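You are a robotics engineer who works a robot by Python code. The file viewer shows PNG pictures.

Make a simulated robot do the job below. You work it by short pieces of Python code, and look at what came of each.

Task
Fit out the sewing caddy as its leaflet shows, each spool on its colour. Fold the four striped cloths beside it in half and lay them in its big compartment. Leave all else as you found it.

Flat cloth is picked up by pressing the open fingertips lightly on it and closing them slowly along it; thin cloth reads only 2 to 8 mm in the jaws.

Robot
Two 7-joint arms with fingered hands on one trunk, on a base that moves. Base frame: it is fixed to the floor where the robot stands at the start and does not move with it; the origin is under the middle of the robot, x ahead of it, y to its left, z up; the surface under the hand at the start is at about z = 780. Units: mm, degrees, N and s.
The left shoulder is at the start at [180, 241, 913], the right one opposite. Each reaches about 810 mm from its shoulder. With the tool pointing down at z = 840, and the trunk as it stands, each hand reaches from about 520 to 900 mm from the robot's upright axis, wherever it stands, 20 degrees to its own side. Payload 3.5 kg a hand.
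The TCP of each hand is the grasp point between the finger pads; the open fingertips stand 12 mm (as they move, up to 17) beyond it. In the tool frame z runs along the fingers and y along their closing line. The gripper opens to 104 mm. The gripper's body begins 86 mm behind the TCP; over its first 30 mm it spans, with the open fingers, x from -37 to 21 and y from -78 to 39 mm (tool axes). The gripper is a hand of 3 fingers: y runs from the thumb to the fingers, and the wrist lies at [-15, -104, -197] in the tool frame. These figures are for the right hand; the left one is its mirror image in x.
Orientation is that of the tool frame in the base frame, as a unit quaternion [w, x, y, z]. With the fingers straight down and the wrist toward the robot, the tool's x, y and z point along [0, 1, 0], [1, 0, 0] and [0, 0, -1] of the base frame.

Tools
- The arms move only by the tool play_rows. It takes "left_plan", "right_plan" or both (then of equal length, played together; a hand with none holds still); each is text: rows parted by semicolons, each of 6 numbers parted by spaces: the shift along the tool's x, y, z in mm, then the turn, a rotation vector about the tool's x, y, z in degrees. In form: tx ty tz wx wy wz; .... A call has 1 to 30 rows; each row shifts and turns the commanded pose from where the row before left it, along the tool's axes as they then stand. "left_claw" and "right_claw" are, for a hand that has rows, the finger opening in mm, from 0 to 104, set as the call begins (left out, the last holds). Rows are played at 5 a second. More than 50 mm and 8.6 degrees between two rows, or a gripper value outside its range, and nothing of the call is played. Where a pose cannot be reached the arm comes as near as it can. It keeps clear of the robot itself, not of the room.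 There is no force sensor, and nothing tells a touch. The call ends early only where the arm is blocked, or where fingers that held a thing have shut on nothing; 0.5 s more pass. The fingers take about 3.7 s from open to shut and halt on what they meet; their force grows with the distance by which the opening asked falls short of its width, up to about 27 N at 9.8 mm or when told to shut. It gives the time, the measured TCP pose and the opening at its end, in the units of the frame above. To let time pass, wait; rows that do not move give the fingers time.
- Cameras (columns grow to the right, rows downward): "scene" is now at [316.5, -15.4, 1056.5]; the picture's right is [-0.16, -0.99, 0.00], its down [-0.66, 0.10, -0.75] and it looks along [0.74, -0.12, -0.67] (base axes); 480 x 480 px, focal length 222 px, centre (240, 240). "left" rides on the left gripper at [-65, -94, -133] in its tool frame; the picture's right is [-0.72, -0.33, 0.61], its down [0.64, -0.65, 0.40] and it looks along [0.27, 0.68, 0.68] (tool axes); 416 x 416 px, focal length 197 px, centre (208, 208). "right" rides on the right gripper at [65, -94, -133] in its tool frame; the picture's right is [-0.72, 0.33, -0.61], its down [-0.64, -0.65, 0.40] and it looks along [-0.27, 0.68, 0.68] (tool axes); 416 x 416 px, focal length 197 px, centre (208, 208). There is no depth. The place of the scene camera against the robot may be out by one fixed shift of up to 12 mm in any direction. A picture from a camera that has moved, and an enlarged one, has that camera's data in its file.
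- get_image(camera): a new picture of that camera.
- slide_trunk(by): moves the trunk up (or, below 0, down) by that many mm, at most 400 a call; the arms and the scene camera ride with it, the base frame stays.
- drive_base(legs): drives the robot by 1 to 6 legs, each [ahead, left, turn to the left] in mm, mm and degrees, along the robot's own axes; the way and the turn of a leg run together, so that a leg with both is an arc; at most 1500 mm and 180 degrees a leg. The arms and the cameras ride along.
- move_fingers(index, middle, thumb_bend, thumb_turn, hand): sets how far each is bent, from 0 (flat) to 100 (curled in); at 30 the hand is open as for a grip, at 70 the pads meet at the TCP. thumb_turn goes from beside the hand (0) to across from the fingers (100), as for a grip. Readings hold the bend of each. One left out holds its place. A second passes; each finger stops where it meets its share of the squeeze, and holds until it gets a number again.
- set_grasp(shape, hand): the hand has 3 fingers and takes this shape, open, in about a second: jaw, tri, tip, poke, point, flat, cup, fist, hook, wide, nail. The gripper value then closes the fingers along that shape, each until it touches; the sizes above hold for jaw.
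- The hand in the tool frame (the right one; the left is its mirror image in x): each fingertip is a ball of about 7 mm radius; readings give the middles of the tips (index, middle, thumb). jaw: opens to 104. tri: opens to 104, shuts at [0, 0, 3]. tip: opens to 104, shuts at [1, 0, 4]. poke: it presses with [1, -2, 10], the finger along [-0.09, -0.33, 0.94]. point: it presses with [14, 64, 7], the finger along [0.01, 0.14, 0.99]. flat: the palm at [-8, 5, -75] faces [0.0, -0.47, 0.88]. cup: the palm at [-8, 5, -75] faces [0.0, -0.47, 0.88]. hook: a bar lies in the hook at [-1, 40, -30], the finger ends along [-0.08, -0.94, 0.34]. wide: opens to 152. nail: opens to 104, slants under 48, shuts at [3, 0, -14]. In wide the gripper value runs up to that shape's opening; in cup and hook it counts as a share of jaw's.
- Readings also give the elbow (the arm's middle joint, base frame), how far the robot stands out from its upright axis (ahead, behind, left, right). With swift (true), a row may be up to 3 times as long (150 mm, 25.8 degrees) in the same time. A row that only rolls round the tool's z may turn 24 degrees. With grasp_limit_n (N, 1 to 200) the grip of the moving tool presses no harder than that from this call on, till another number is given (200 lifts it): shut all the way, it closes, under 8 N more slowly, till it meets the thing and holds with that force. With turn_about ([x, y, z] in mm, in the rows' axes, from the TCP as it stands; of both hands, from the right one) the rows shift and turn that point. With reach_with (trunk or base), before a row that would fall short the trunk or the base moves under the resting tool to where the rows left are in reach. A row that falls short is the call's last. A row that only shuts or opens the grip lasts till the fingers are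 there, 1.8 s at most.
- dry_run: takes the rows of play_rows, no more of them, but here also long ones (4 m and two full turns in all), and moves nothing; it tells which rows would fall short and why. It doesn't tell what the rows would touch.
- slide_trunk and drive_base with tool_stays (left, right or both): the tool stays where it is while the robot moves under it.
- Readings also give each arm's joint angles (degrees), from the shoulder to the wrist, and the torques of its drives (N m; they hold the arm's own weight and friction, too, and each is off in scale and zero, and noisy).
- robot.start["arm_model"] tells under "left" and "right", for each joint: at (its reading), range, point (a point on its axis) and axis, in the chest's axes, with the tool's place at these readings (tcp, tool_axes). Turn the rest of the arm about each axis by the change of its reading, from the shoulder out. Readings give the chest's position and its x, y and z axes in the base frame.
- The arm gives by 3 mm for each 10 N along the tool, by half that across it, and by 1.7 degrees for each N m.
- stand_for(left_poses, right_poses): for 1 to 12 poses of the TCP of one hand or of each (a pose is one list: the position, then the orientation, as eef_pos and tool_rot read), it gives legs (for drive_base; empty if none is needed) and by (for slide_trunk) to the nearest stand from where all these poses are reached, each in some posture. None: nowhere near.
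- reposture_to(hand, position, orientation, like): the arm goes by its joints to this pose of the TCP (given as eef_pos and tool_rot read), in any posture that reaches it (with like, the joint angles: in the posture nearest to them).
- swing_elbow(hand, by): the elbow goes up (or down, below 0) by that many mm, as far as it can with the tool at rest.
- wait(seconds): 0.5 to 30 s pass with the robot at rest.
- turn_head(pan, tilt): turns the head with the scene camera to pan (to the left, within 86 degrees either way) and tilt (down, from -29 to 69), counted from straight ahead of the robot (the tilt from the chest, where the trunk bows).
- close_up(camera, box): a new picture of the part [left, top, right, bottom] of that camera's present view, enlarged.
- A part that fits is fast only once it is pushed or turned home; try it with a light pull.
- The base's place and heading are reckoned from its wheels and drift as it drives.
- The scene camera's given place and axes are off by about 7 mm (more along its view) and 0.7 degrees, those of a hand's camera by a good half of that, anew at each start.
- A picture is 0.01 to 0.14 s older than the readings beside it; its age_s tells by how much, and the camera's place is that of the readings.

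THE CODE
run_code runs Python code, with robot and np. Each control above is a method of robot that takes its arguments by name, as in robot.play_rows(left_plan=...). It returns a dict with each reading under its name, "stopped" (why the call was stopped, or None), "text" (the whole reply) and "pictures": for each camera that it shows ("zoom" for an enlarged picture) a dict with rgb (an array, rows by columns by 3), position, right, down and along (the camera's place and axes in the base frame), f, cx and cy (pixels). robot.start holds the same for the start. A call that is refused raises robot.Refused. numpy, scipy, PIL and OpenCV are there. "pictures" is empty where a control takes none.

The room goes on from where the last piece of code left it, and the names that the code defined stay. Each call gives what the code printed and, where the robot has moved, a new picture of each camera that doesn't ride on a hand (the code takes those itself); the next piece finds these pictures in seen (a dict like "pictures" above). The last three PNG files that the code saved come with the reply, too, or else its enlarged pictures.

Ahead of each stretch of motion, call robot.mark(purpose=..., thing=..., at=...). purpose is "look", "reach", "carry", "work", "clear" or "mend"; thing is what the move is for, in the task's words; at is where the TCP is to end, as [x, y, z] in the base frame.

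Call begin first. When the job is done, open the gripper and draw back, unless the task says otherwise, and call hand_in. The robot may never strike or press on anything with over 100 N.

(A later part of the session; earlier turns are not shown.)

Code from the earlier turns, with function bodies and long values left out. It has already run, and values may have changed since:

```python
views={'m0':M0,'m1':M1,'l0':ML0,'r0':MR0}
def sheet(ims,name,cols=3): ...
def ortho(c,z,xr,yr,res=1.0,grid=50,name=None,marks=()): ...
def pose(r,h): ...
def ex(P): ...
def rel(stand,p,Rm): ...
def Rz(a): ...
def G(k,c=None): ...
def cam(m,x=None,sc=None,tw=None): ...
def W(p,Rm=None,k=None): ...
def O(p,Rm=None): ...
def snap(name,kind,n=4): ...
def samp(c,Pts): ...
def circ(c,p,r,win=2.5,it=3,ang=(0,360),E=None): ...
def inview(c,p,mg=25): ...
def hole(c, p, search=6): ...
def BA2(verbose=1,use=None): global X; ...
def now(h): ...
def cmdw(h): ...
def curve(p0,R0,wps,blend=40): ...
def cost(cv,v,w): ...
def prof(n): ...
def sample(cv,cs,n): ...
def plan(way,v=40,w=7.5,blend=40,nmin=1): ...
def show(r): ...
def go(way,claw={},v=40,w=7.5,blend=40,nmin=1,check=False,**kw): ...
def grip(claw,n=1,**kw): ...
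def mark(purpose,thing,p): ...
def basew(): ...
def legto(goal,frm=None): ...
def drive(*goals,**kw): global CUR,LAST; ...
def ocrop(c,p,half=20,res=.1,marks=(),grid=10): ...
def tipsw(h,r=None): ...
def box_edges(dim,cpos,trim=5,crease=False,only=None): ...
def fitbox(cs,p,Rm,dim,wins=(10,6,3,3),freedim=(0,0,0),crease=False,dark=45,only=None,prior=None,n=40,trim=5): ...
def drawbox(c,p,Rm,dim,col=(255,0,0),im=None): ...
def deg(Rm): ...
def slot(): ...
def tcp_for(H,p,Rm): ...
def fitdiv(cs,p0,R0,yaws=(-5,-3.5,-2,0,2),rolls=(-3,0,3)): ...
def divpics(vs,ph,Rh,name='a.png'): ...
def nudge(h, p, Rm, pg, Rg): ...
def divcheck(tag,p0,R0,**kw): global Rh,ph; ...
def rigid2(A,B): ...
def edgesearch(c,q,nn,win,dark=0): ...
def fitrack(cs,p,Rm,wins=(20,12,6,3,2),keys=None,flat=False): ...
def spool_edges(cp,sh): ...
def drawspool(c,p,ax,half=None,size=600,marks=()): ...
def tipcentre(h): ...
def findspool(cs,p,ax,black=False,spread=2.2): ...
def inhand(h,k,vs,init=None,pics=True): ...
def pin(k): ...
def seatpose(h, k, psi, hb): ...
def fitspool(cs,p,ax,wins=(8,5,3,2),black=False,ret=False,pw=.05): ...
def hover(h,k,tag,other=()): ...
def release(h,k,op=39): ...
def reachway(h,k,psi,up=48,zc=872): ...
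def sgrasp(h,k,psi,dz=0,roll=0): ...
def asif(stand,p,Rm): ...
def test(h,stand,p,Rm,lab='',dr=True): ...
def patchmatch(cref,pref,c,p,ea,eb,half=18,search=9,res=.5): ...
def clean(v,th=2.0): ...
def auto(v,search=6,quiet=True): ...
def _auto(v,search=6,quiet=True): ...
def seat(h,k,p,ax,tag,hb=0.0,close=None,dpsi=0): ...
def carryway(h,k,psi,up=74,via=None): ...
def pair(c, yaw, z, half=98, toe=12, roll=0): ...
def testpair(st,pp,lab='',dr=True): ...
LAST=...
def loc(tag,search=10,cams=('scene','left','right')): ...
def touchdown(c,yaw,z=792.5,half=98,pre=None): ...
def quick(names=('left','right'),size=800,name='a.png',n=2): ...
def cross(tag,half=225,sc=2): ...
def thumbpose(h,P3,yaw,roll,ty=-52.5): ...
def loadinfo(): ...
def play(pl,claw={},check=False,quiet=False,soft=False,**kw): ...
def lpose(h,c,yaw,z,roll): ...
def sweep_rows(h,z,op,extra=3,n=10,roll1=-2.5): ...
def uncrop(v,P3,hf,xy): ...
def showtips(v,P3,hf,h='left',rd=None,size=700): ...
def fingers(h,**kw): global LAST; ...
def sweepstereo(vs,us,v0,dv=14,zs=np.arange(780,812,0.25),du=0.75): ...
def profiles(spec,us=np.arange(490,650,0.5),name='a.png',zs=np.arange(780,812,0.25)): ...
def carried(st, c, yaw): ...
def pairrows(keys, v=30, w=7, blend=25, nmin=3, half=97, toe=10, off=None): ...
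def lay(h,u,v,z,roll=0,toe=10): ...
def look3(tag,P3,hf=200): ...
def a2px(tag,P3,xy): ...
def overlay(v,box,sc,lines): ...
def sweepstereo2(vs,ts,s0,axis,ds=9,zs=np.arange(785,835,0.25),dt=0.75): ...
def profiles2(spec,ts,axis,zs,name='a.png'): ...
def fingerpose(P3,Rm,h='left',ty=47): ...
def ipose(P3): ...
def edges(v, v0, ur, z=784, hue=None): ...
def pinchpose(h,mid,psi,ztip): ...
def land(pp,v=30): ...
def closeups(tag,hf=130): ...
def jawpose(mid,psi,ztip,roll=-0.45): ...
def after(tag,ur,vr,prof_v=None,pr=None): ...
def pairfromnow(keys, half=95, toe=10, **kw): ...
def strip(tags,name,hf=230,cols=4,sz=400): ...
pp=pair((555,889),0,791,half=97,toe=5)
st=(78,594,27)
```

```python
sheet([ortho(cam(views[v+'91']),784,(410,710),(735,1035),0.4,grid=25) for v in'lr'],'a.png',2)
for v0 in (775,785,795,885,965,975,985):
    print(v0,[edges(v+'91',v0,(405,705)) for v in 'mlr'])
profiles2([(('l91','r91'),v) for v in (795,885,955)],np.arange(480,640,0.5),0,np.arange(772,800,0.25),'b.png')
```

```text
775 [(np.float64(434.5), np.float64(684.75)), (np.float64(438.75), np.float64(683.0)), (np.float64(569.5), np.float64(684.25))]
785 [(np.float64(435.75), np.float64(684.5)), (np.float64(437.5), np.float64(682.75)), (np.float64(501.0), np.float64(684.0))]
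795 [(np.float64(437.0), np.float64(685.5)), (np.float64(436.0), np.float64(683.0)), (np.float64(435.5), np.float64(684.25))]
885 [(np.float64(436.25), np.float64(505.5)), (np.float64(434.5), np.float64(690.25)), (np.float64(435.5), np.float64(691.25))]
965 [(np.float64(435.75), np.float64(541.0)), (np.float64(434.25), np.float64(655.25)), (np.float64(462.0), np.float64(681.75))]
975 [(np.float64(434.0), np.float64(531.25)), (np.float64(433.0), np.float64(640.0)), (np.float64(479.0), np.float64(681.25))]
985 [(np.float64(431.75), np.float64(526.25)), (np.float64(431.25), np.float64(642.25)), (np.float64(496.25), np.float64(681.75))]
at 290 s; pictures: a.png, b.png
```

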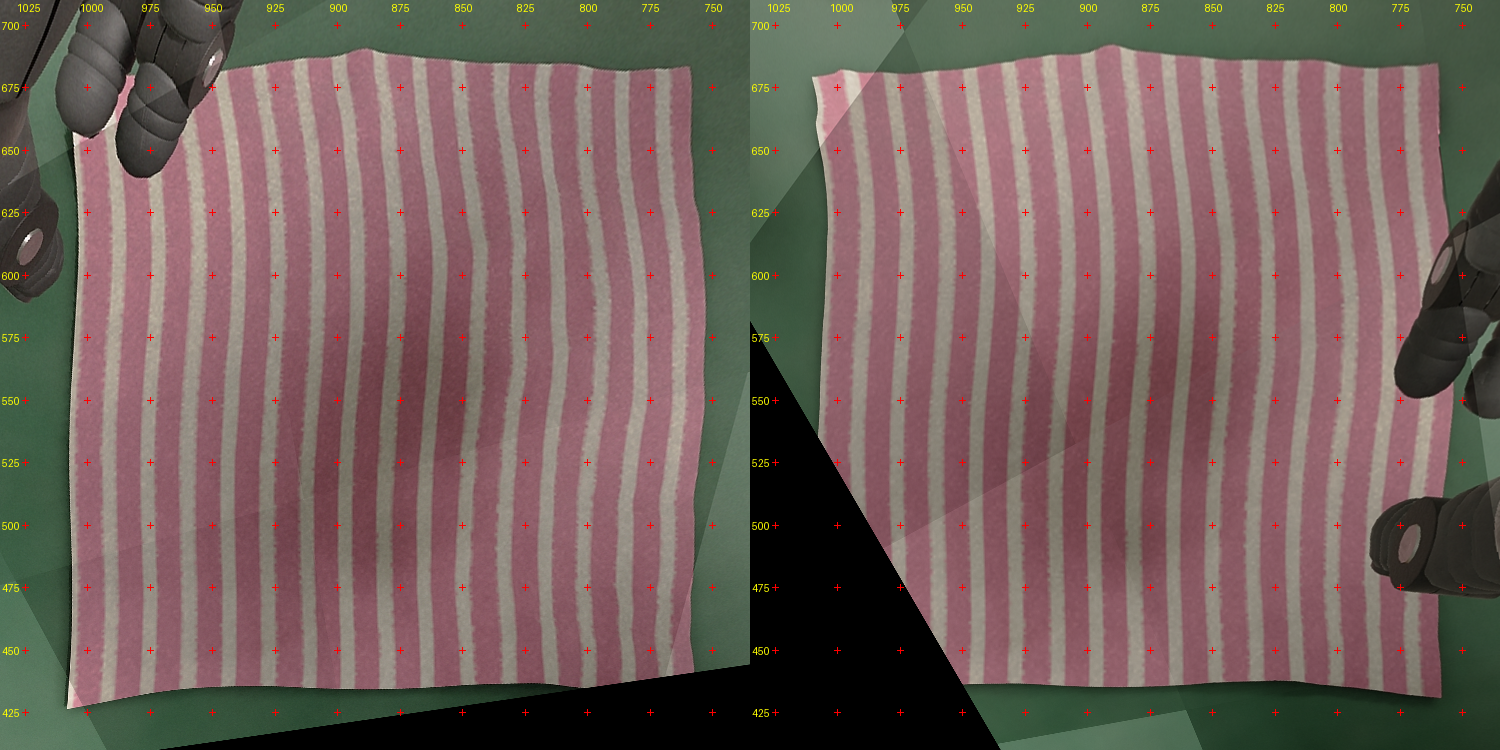

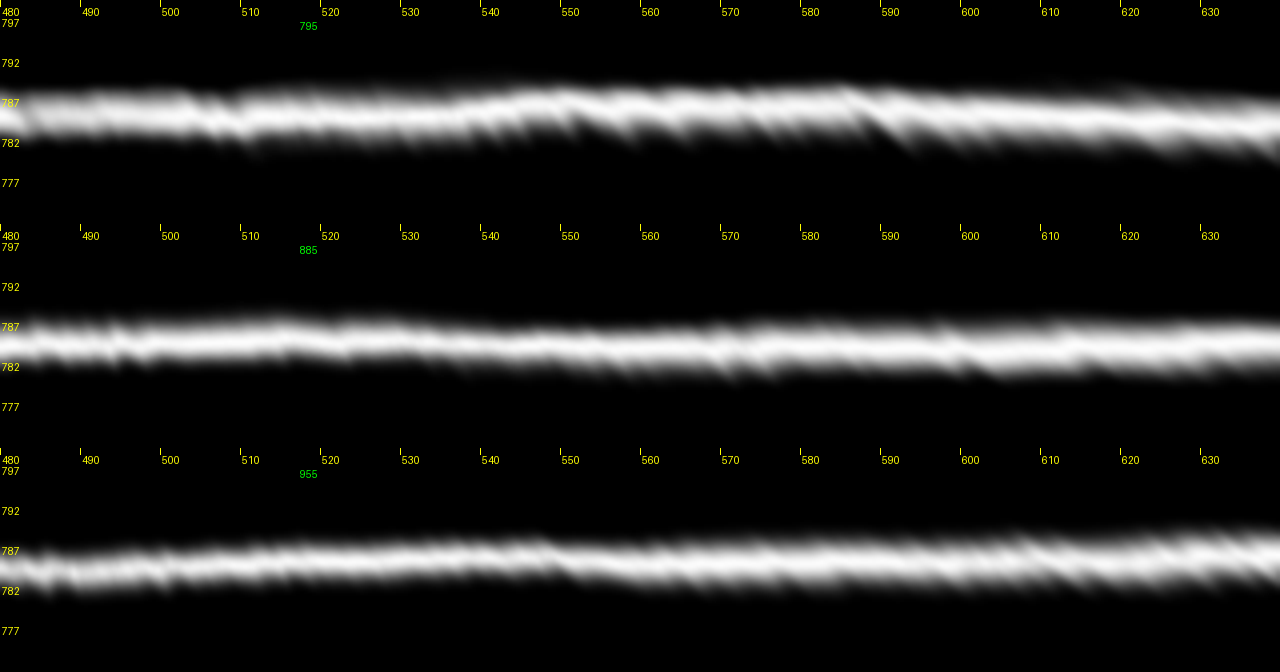

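```python
pp={'left':jawpose((557,977),-5,786.6),'right':jawpose((559.5,784),5,787.7)}
pl=plan({h:[(pp[h][0]+[0,0,40],pp[h][1]),(pp[h][0]+[0,0,14],pp[h][1])] for h in pp},v=16,w=4.5,blend=25,nmin=9)
for dz in(8,4,1.5,0):
    for h in pl: pl[h].append((pp[h][0]+[0,0,dz],pp[h][1]))
print(len(pl['left']))
if play(pl,check=True):
    mark('reach','pink cloth',pp['left'][0])
    play(pl,{'left':90,'right':90},soft=True)
    for h in pp: print(h,np.round(tipsw(h),1).tolist(),LAST[h+'_fingertips'])
    after('92',(400,720),(720,1040))
```

```text
15
15 rows: ['every row is in reach']
t 293.5 stop None
 left [556.9 977.4 791.7] err [-0.1  0.4  1.5] [-0.   0.  -0.1] open 90.5 q [92, 45, -80, 106, 60, -60, 34]
 right [559.5 784.5 792.5] err [0.  0.5 1.2] [-0.1 -0.2 -0.3] open 89.3 q [120, 11, -112, 114, -117, 89, -53] left joints allow a turn about the tool's z of: [130.0, -170.0] right joints allow a turn about the tool's z of: [260.0, -80.0]
left [[605.3, 967.5, 786.7], [609.3, 984.0, 787.9], [506.3, 981.8, 787.7]] [[-5.6, 49.1, 5.4], [11.2, 51.6, 4.2], [-0.1, -50.8, 3.6]]
right [[610.7, 794.9, 789.8], [612.0, 777.7, 788.8], [506.8, 779.5, 788.5]] [[6.2, 51.8, 3.3], [-11.1, 51.7, 4.3], [-0.7, -53.0, 3.4]]
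left [[605.3, 967.5, 786.7], [609.3, 984.0, 787.9], [506.3, 981.8, 787.7]] [[-5.6, 49.1, 5.4], [11.2, 51.6, 4.2], [-0.1, -50.8, 3.6]]
right [[610.7, 794.9, 789.8], [612.0, 777.7, 788.8], [506.8, 779.5, 788.5]] [[6.2, 51.8, 3.3], [-11.1, 51.7, 4.3], [-0.7, -53.0, 3.4]]
at 294 s; pictures: scene, a.png, b.png
```

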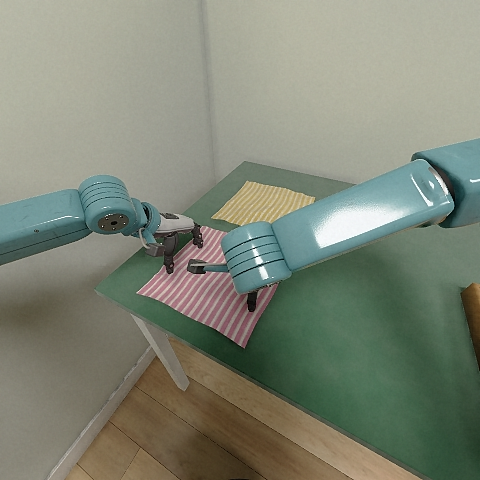

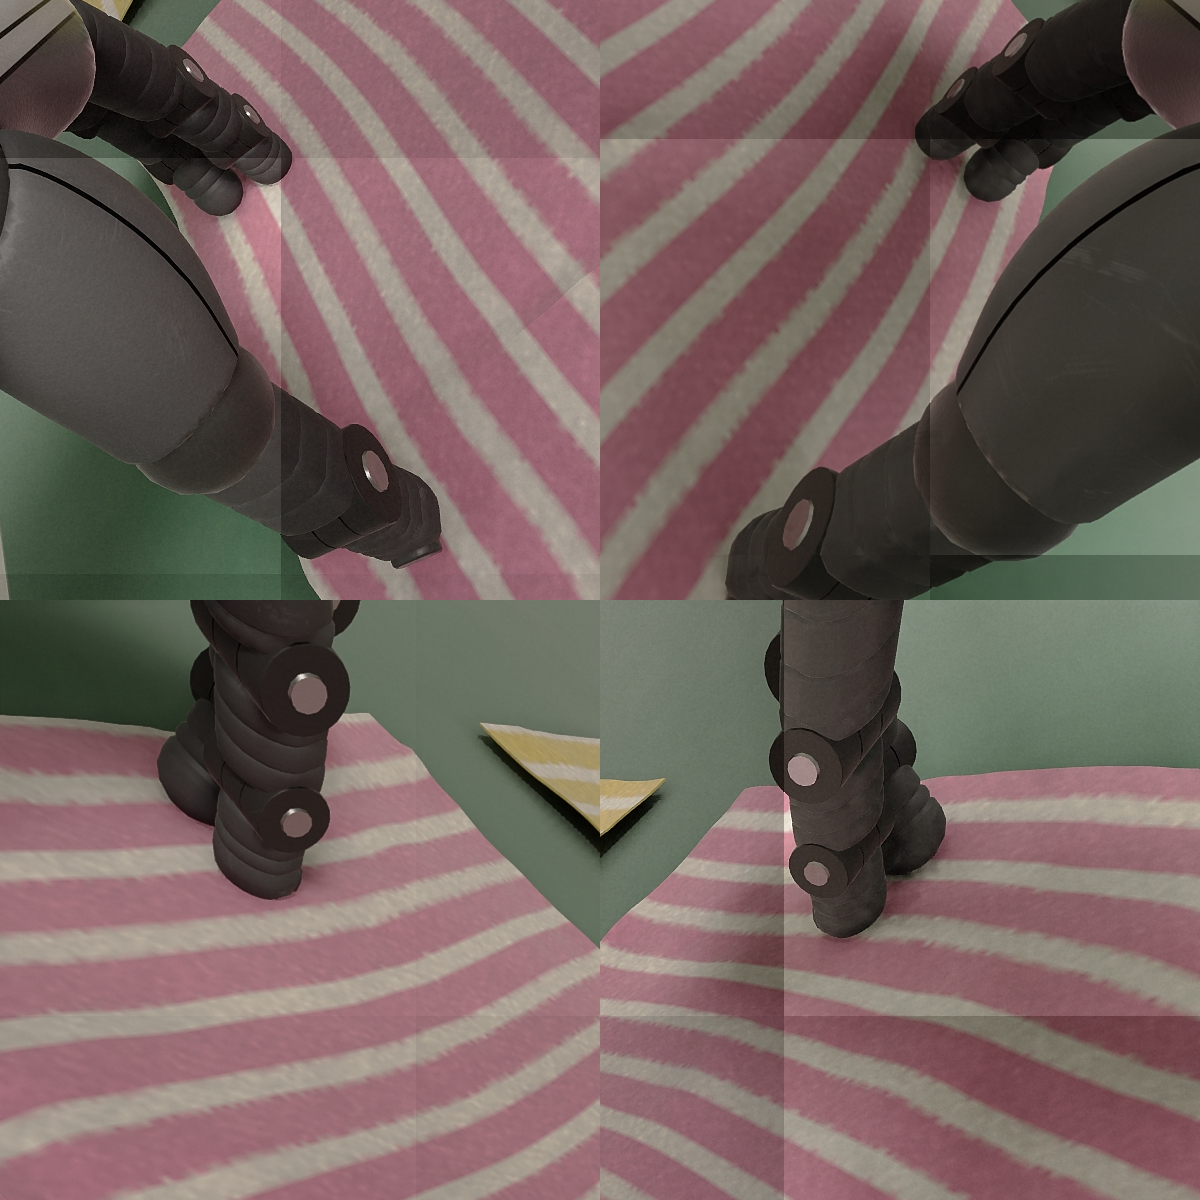

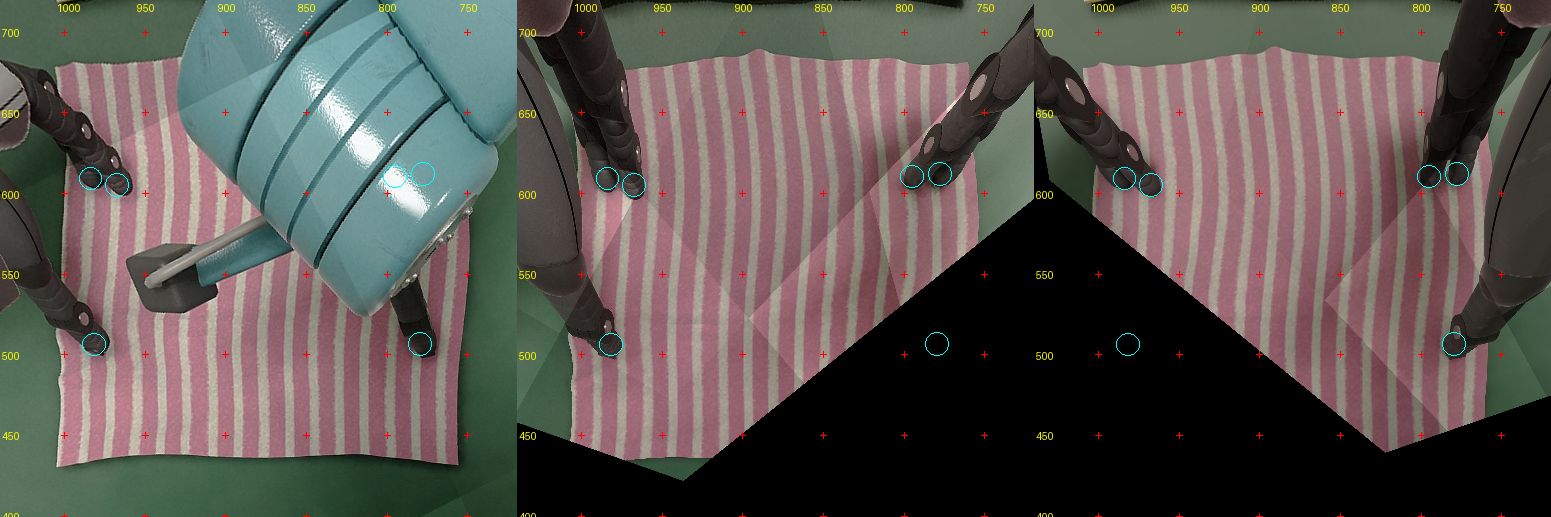

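```python
mark('work','pink cloth',pp['left'][0])
grip({'left':40,'right':40},soft=True)
print(LAST['left_bend'],LAST['right_bend'])
after('93',(400,720),(720,1040),prof_v=(810,880,950),pr=485)
```

```text
t 295.4 stop None
 left [557.3 977.4 791. ] err [0.3 0.4 0.8] [-0.1  0.1 -0.1] open 28.2 q [92, 45, -80, 107, 60, -60, 35]
 right [560.3 784.5 791.8] err [0.8 0.5 0.5] [-0.1  0.  -0.3] open 29.1 q [120, 11, -112, 114, -117, 89, -53] left joints allow a turn about the tool's z of: [130.0, -170.0] right joints allow a turn about the tool's z of: [260.0, -80.0]
[63.0, 61.0, 59.0, 100.0] [68.0, 60.0, 61.0, 100.0]
left [[574.8, 969.9, 788.5], [577.8, 986.2, 787.9], [540.3, 979.7, 789.6]] [[-5.9, 18.1, 2.6], [10.6, 19.6, 3.2], [0.8, -17.1, 1.3]]
right [[572.2, 791.6, 788.9], [581.8, 775.6, 788.7], [548.4, 785.4, 792.2]] [[6.1, 12.4, 3.0], [-10.6, 20.6, 3.3], [1.9, -11.8, -0.5]]
at 296 s; pictures: scene, a.png, b.png, c.png
```

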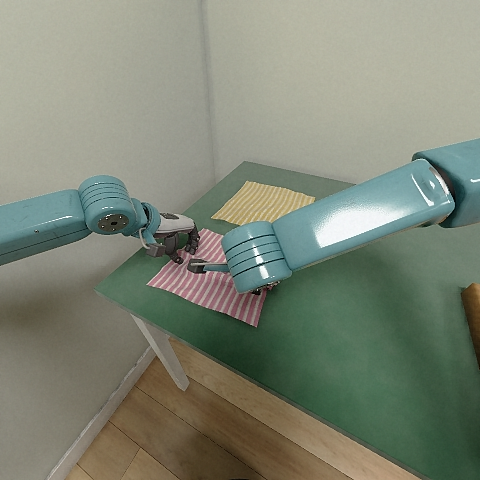

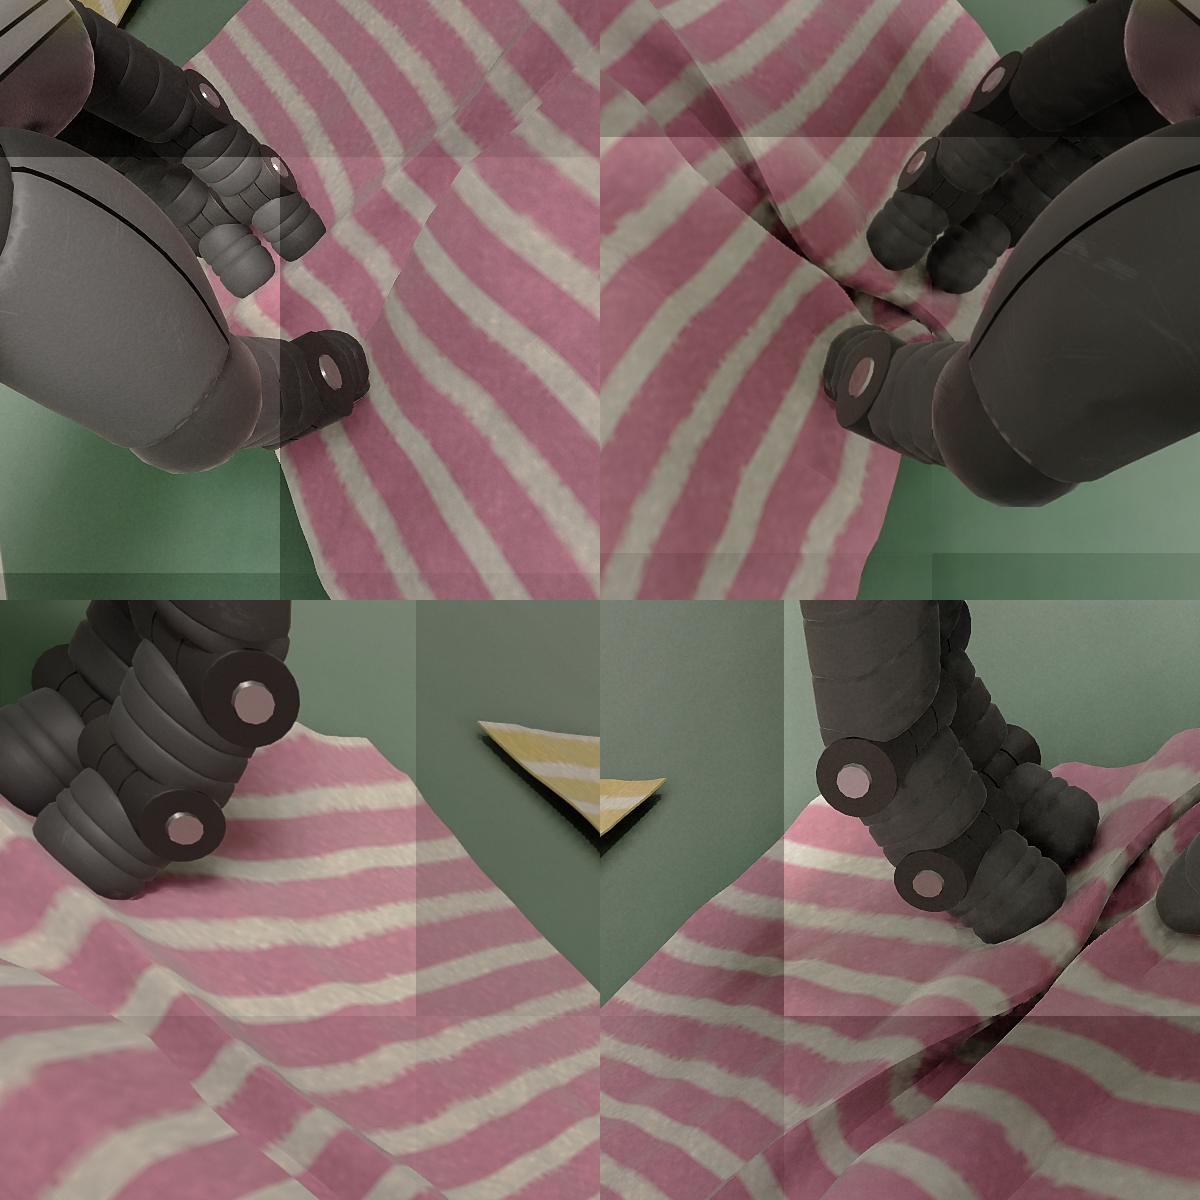

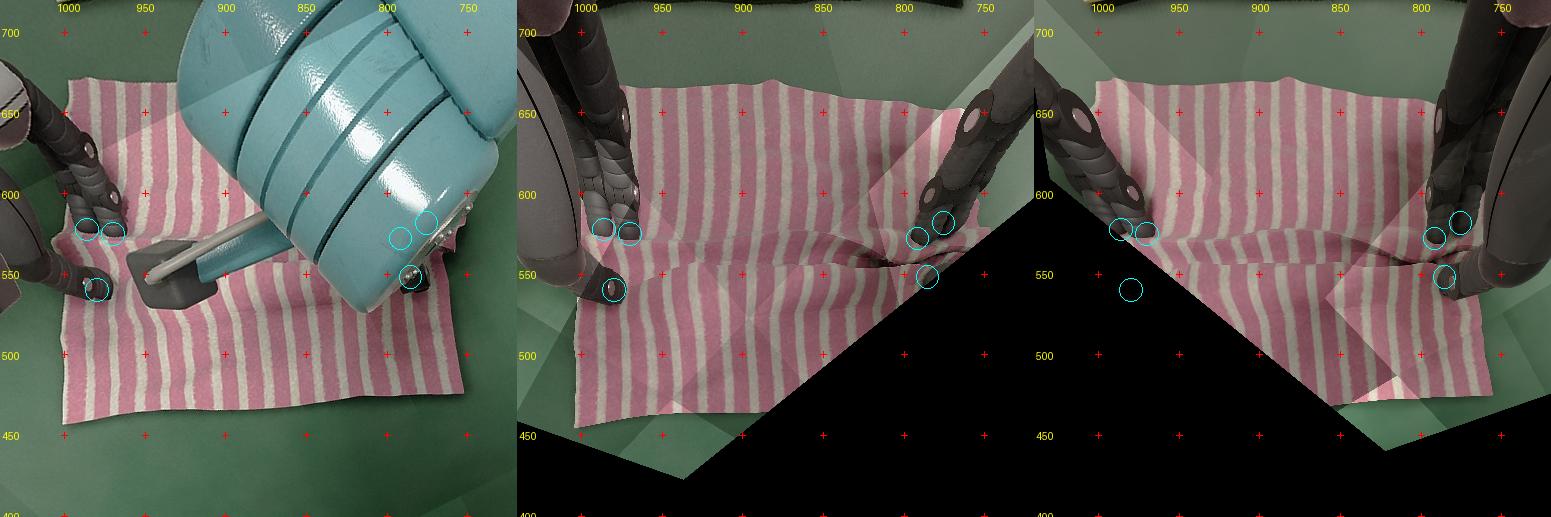

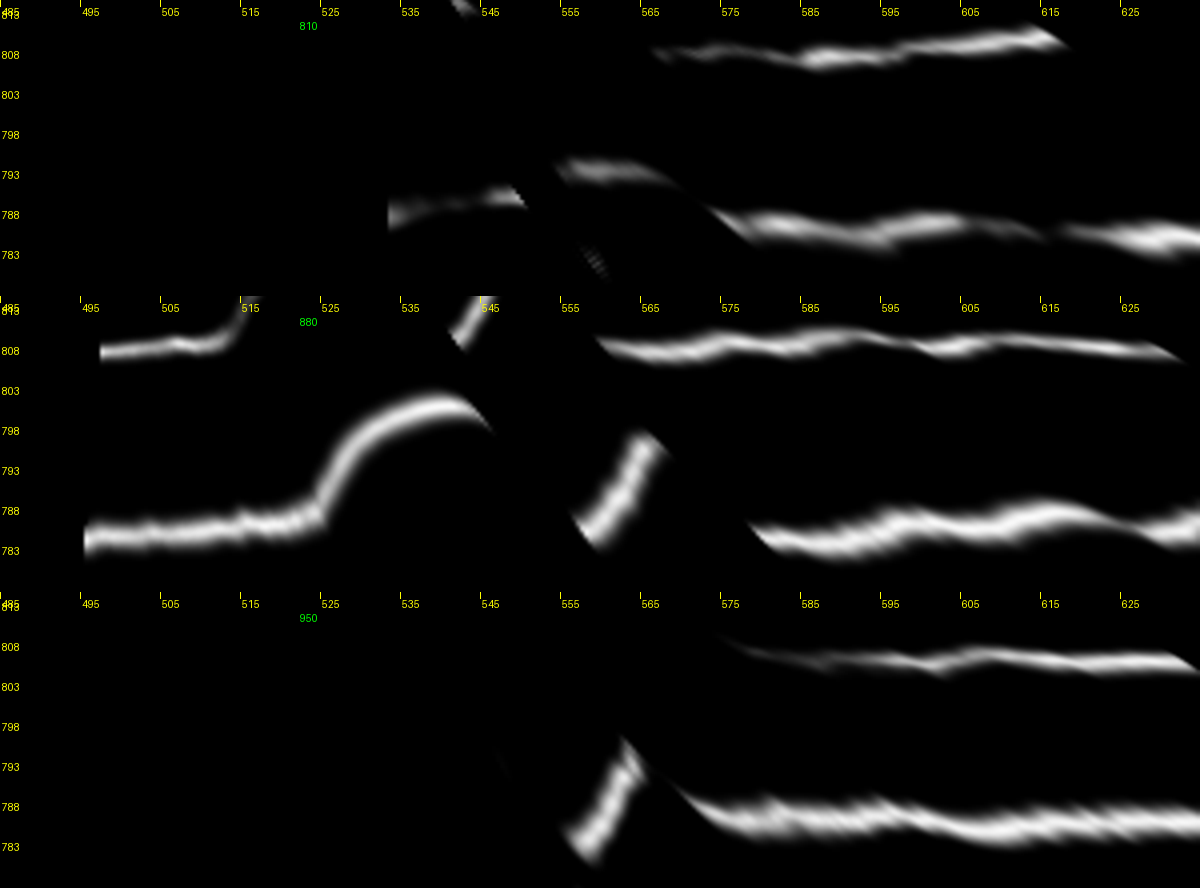

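```python
closeups('93',hf=150)
profiles2([(('l93','r93'),v) for v in (915,935,960)],np.arange(505,605,0.5),0,np.arange(778,815,0.25),'c.png')
```

```text
at 296 s; pictures: a.png, b.png, c.png
```

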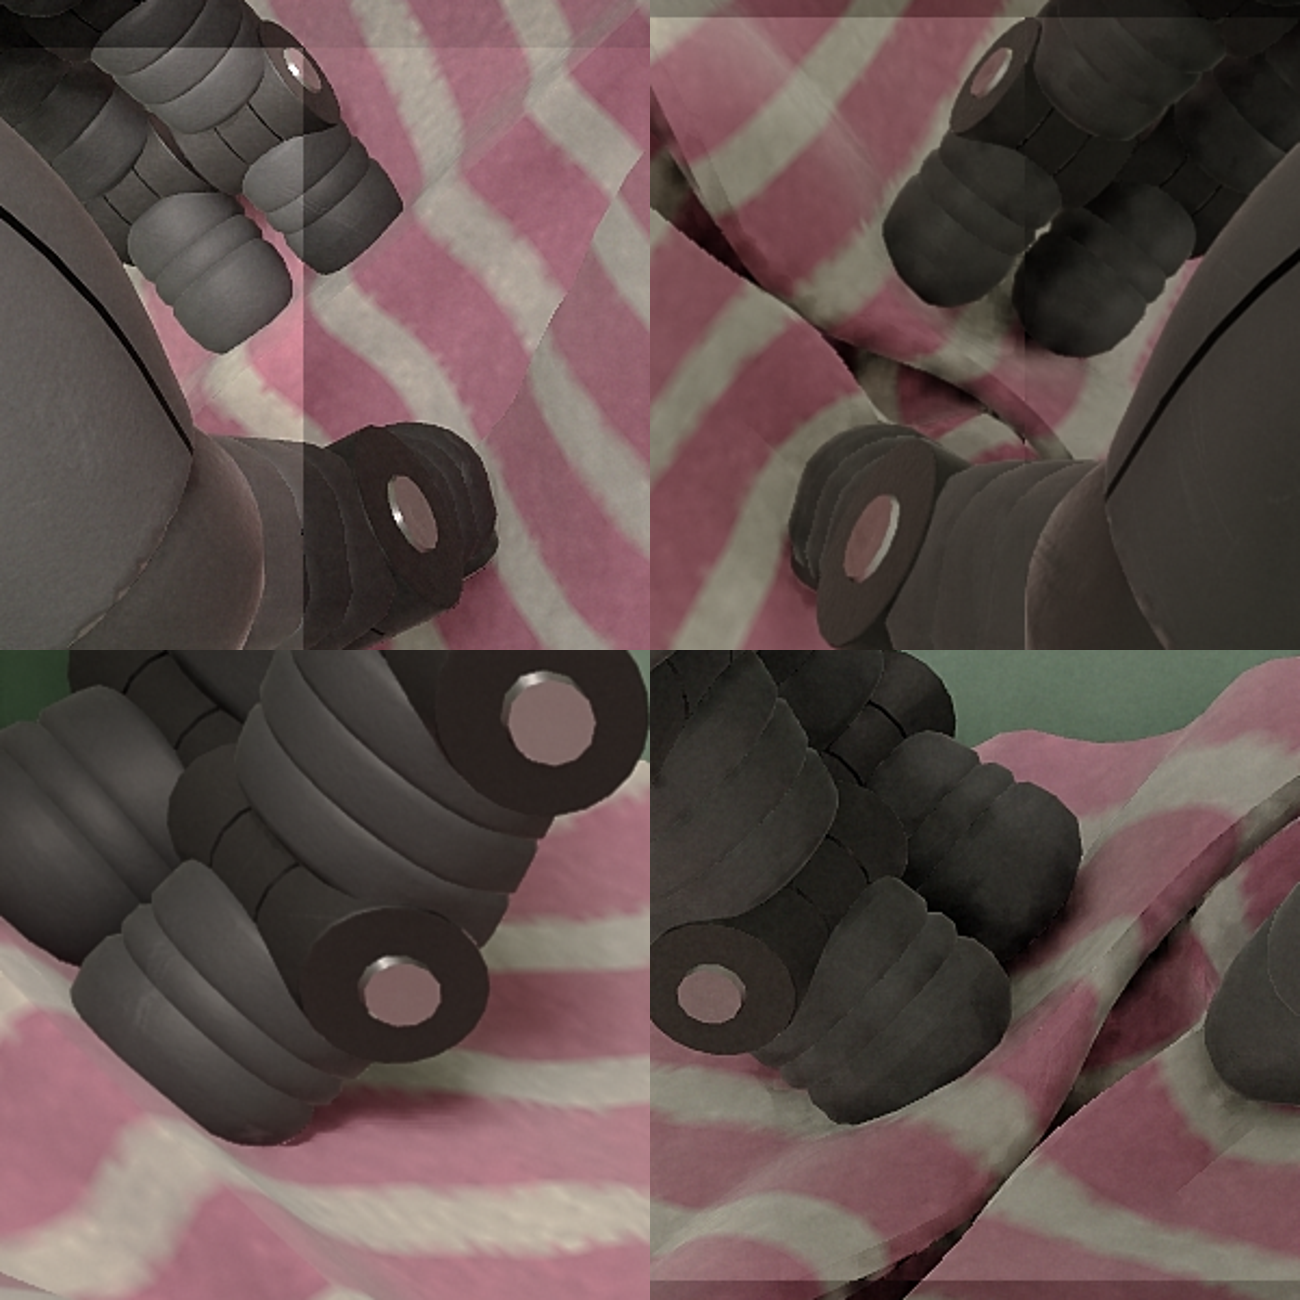

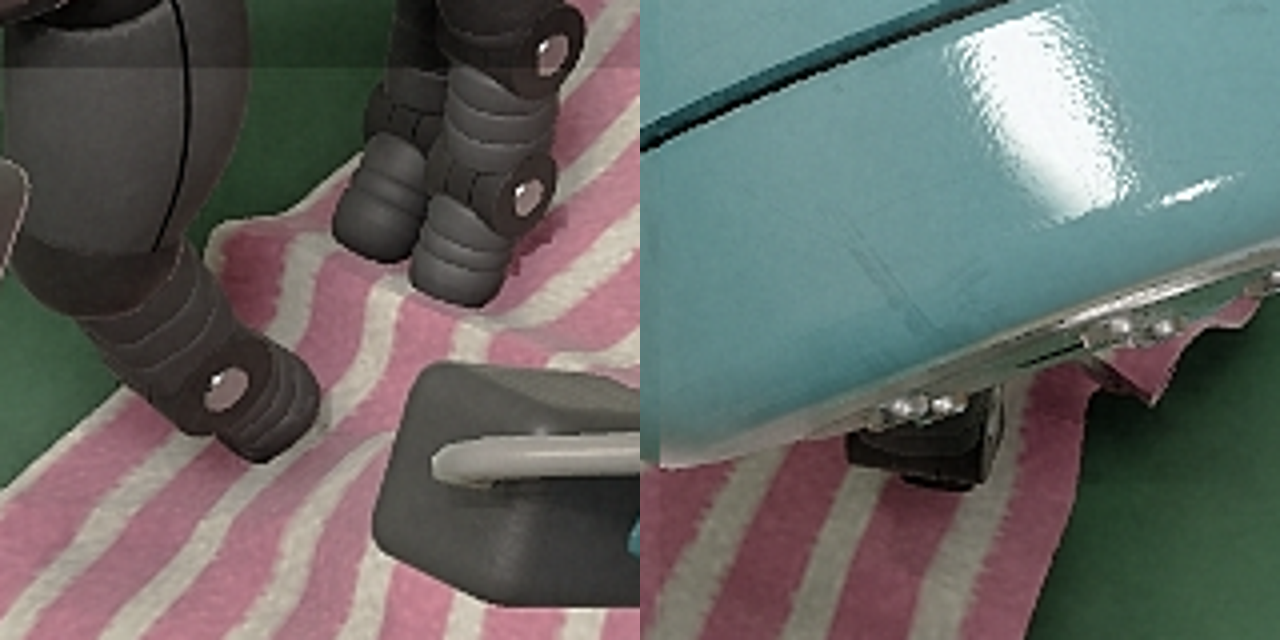

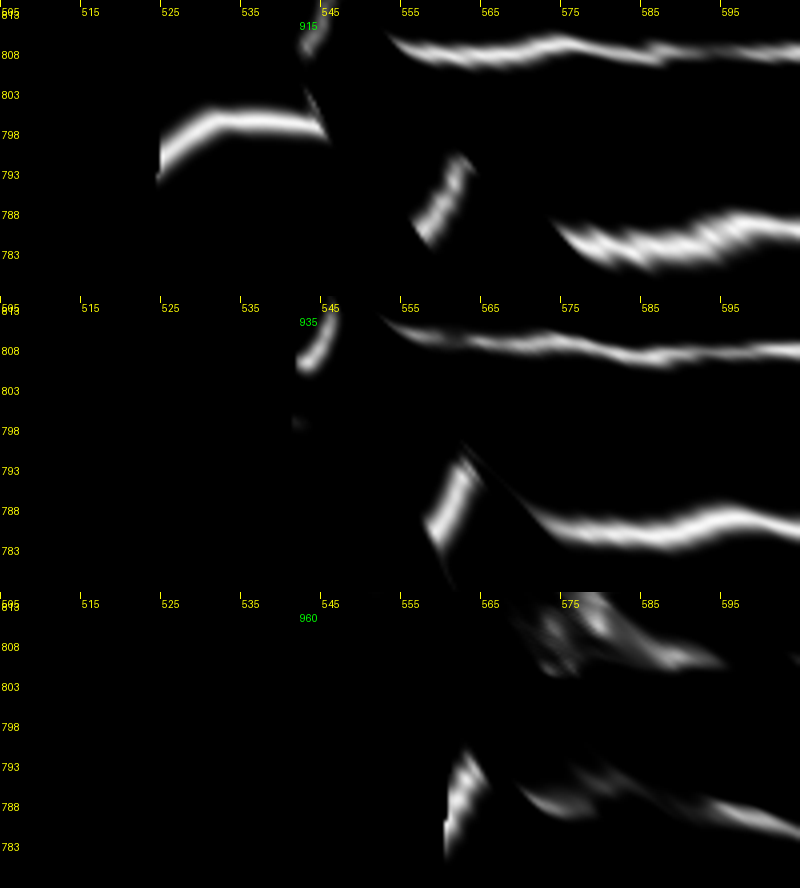

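```python
sh={'left':7.5,'right':5}
pl={h:[(cmdw(h)[0]+cmdw(h)[1][:,1]*sh[h]*s,cmdw(h)[1]) for s in (0.5,1)] for h in sh}
play(pl,soft=True)
fingers('left',index=67,middle=67)
fingers('right',index=67,middle=67)
for h in sh: print(h,np.round(tipsw(h),1).tolist())
cross('94',300,1); closeups('94',hf=150)
```

```text
t 296.5 stop None
 left [563.1 976.9 792. ] err [-1.4  0.5  1.7] [ 0.   0.3 -0.1] open 25.4 q [93, 43, -80, 105, 60, -61, 34]
 right [563.5 785.4 793.1] err [-1.   1.   1.8] [ 0.   0.1 -0.2] open 23.2 q [120, 12, -112, 113, -117, 88, -54] left joints allow a turn about the tool's z of: [120.0, -170.0] right joints allow a turn about the tool's z of: [260.0, -80.0]
left t 297.4 None [67.0, 66.0, 59.0, 100.0] [[-6.1, 11.2, 4.6], [11.5, 12.2, 3.5], [-0.5, -20.5, 2.8]] 17.7
right t 298.3 None [68.0, 65.0, 61.0, 100.0] [[6.4, 10.4, 3.3], [-11.0, 14.2, 3.5], [-0.8, -21.3, 2.8]] 16.7
left [[575.1, 969.7, 787.7], [577.7, 987.2, 788.8], [544.0, 978.2, 789.3]]
right [[575.6, 792.9, 790.2], [580.8, 775.9, 790.1], [544.6, 783.1, 790.3]]
at 298 s; pictures: scene, a.png, b.png
```

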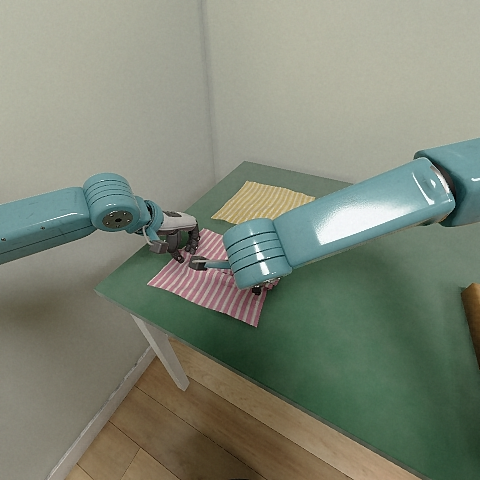

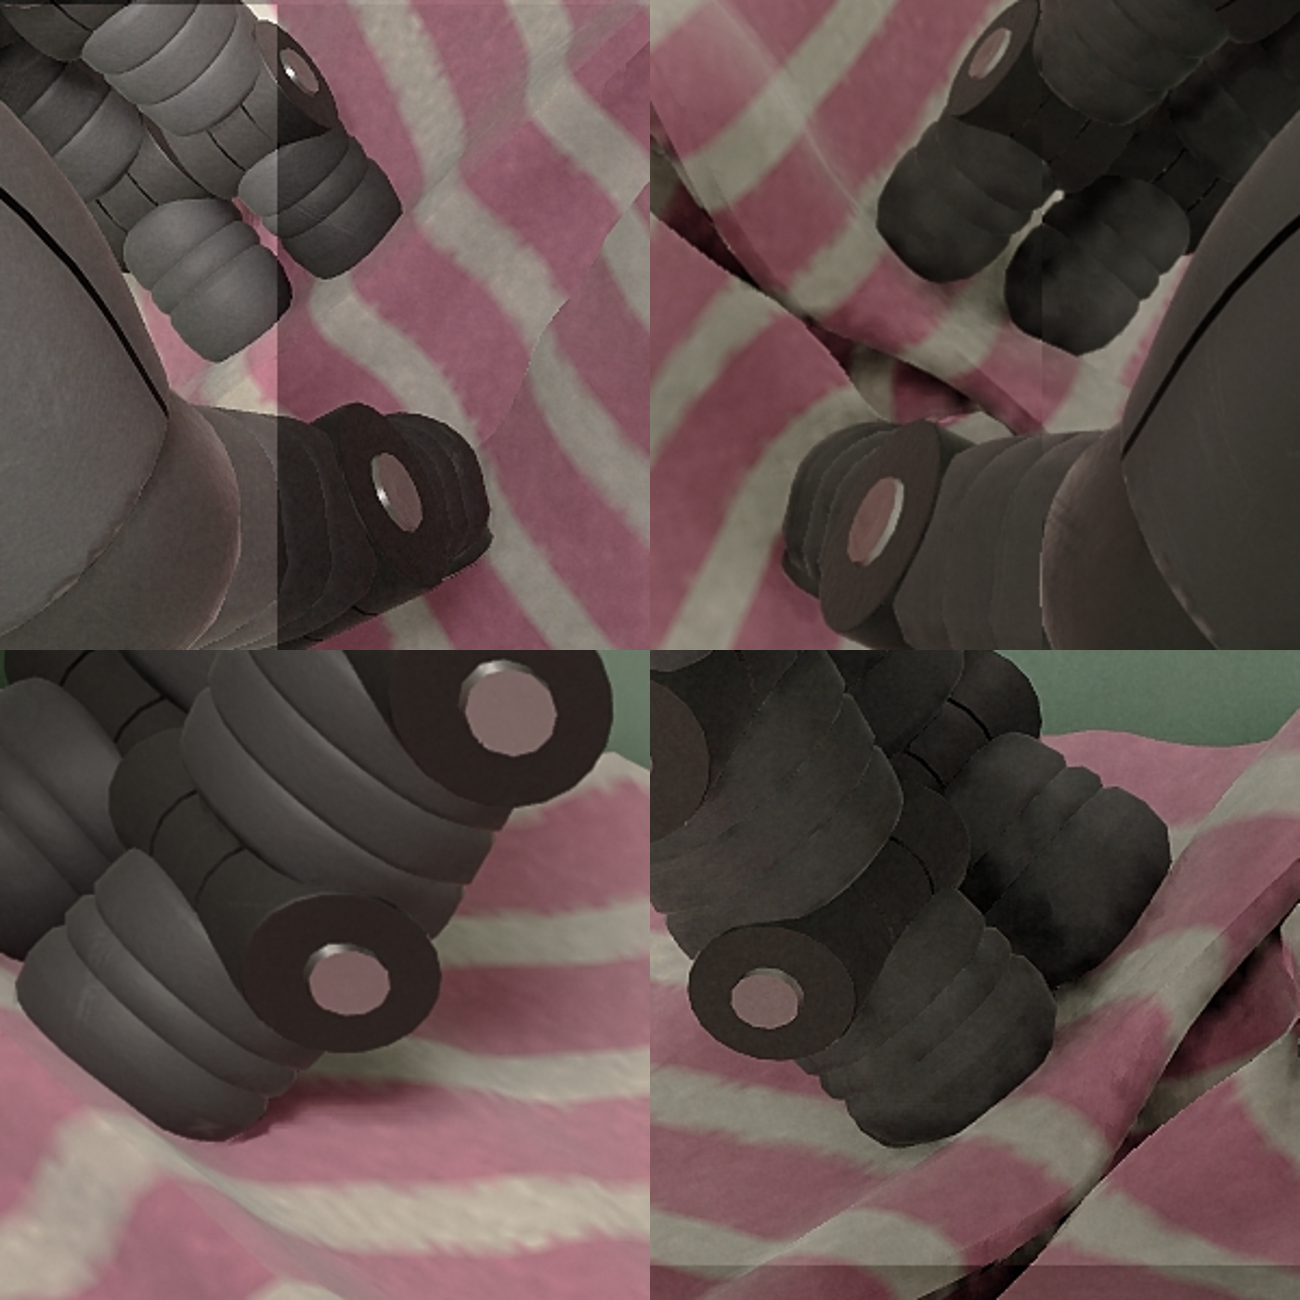

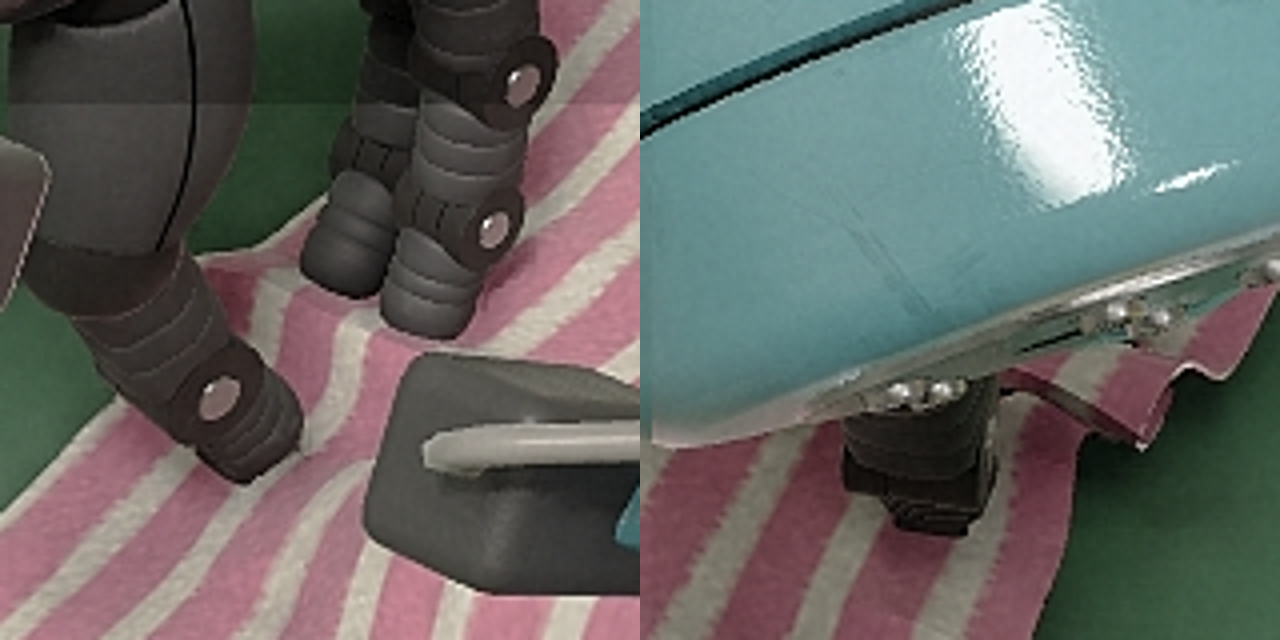

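```python
fingers('left',thumb_bend=75)
fingers('right',thumb_bend=75)
for h in sh: print(h,np.round(tipsw(h),1).tolist())
cross('95',300,1); closeups('95',hf=150)
sheet([ortho(cam(views[v+'95']),785,(400,720),(720,1040),0.62,grid=50) for v in'mlr'],'c.png',3)
```

```text
left t 299.3 None [67.0, 68.0, 73.0, 100.0] [[-5.4, 12.4, 3.8], [9.9, 9.5, 4.2], [-1.7, -2.7, 1.5]] 0.3
right t 300.7 None [67.0, 67.0, 73.0, 100.0] [[5.9, 10.9, 4.3], [-11.6, 11.2, 4.3], [2.1, -3.4, 0.0]] 0.6
left [[576.0, 970.2, 788.4], [576.1, 986.0, 788.3], [561.5, 974.1, 791.6]]
right [[573.6, 792.6, 789.1], [575.4, 775.2, 789.1], [559.7, 787.6, 793.3]]
at 301 s; pictures: scene, a.png, b.png, c.png
```

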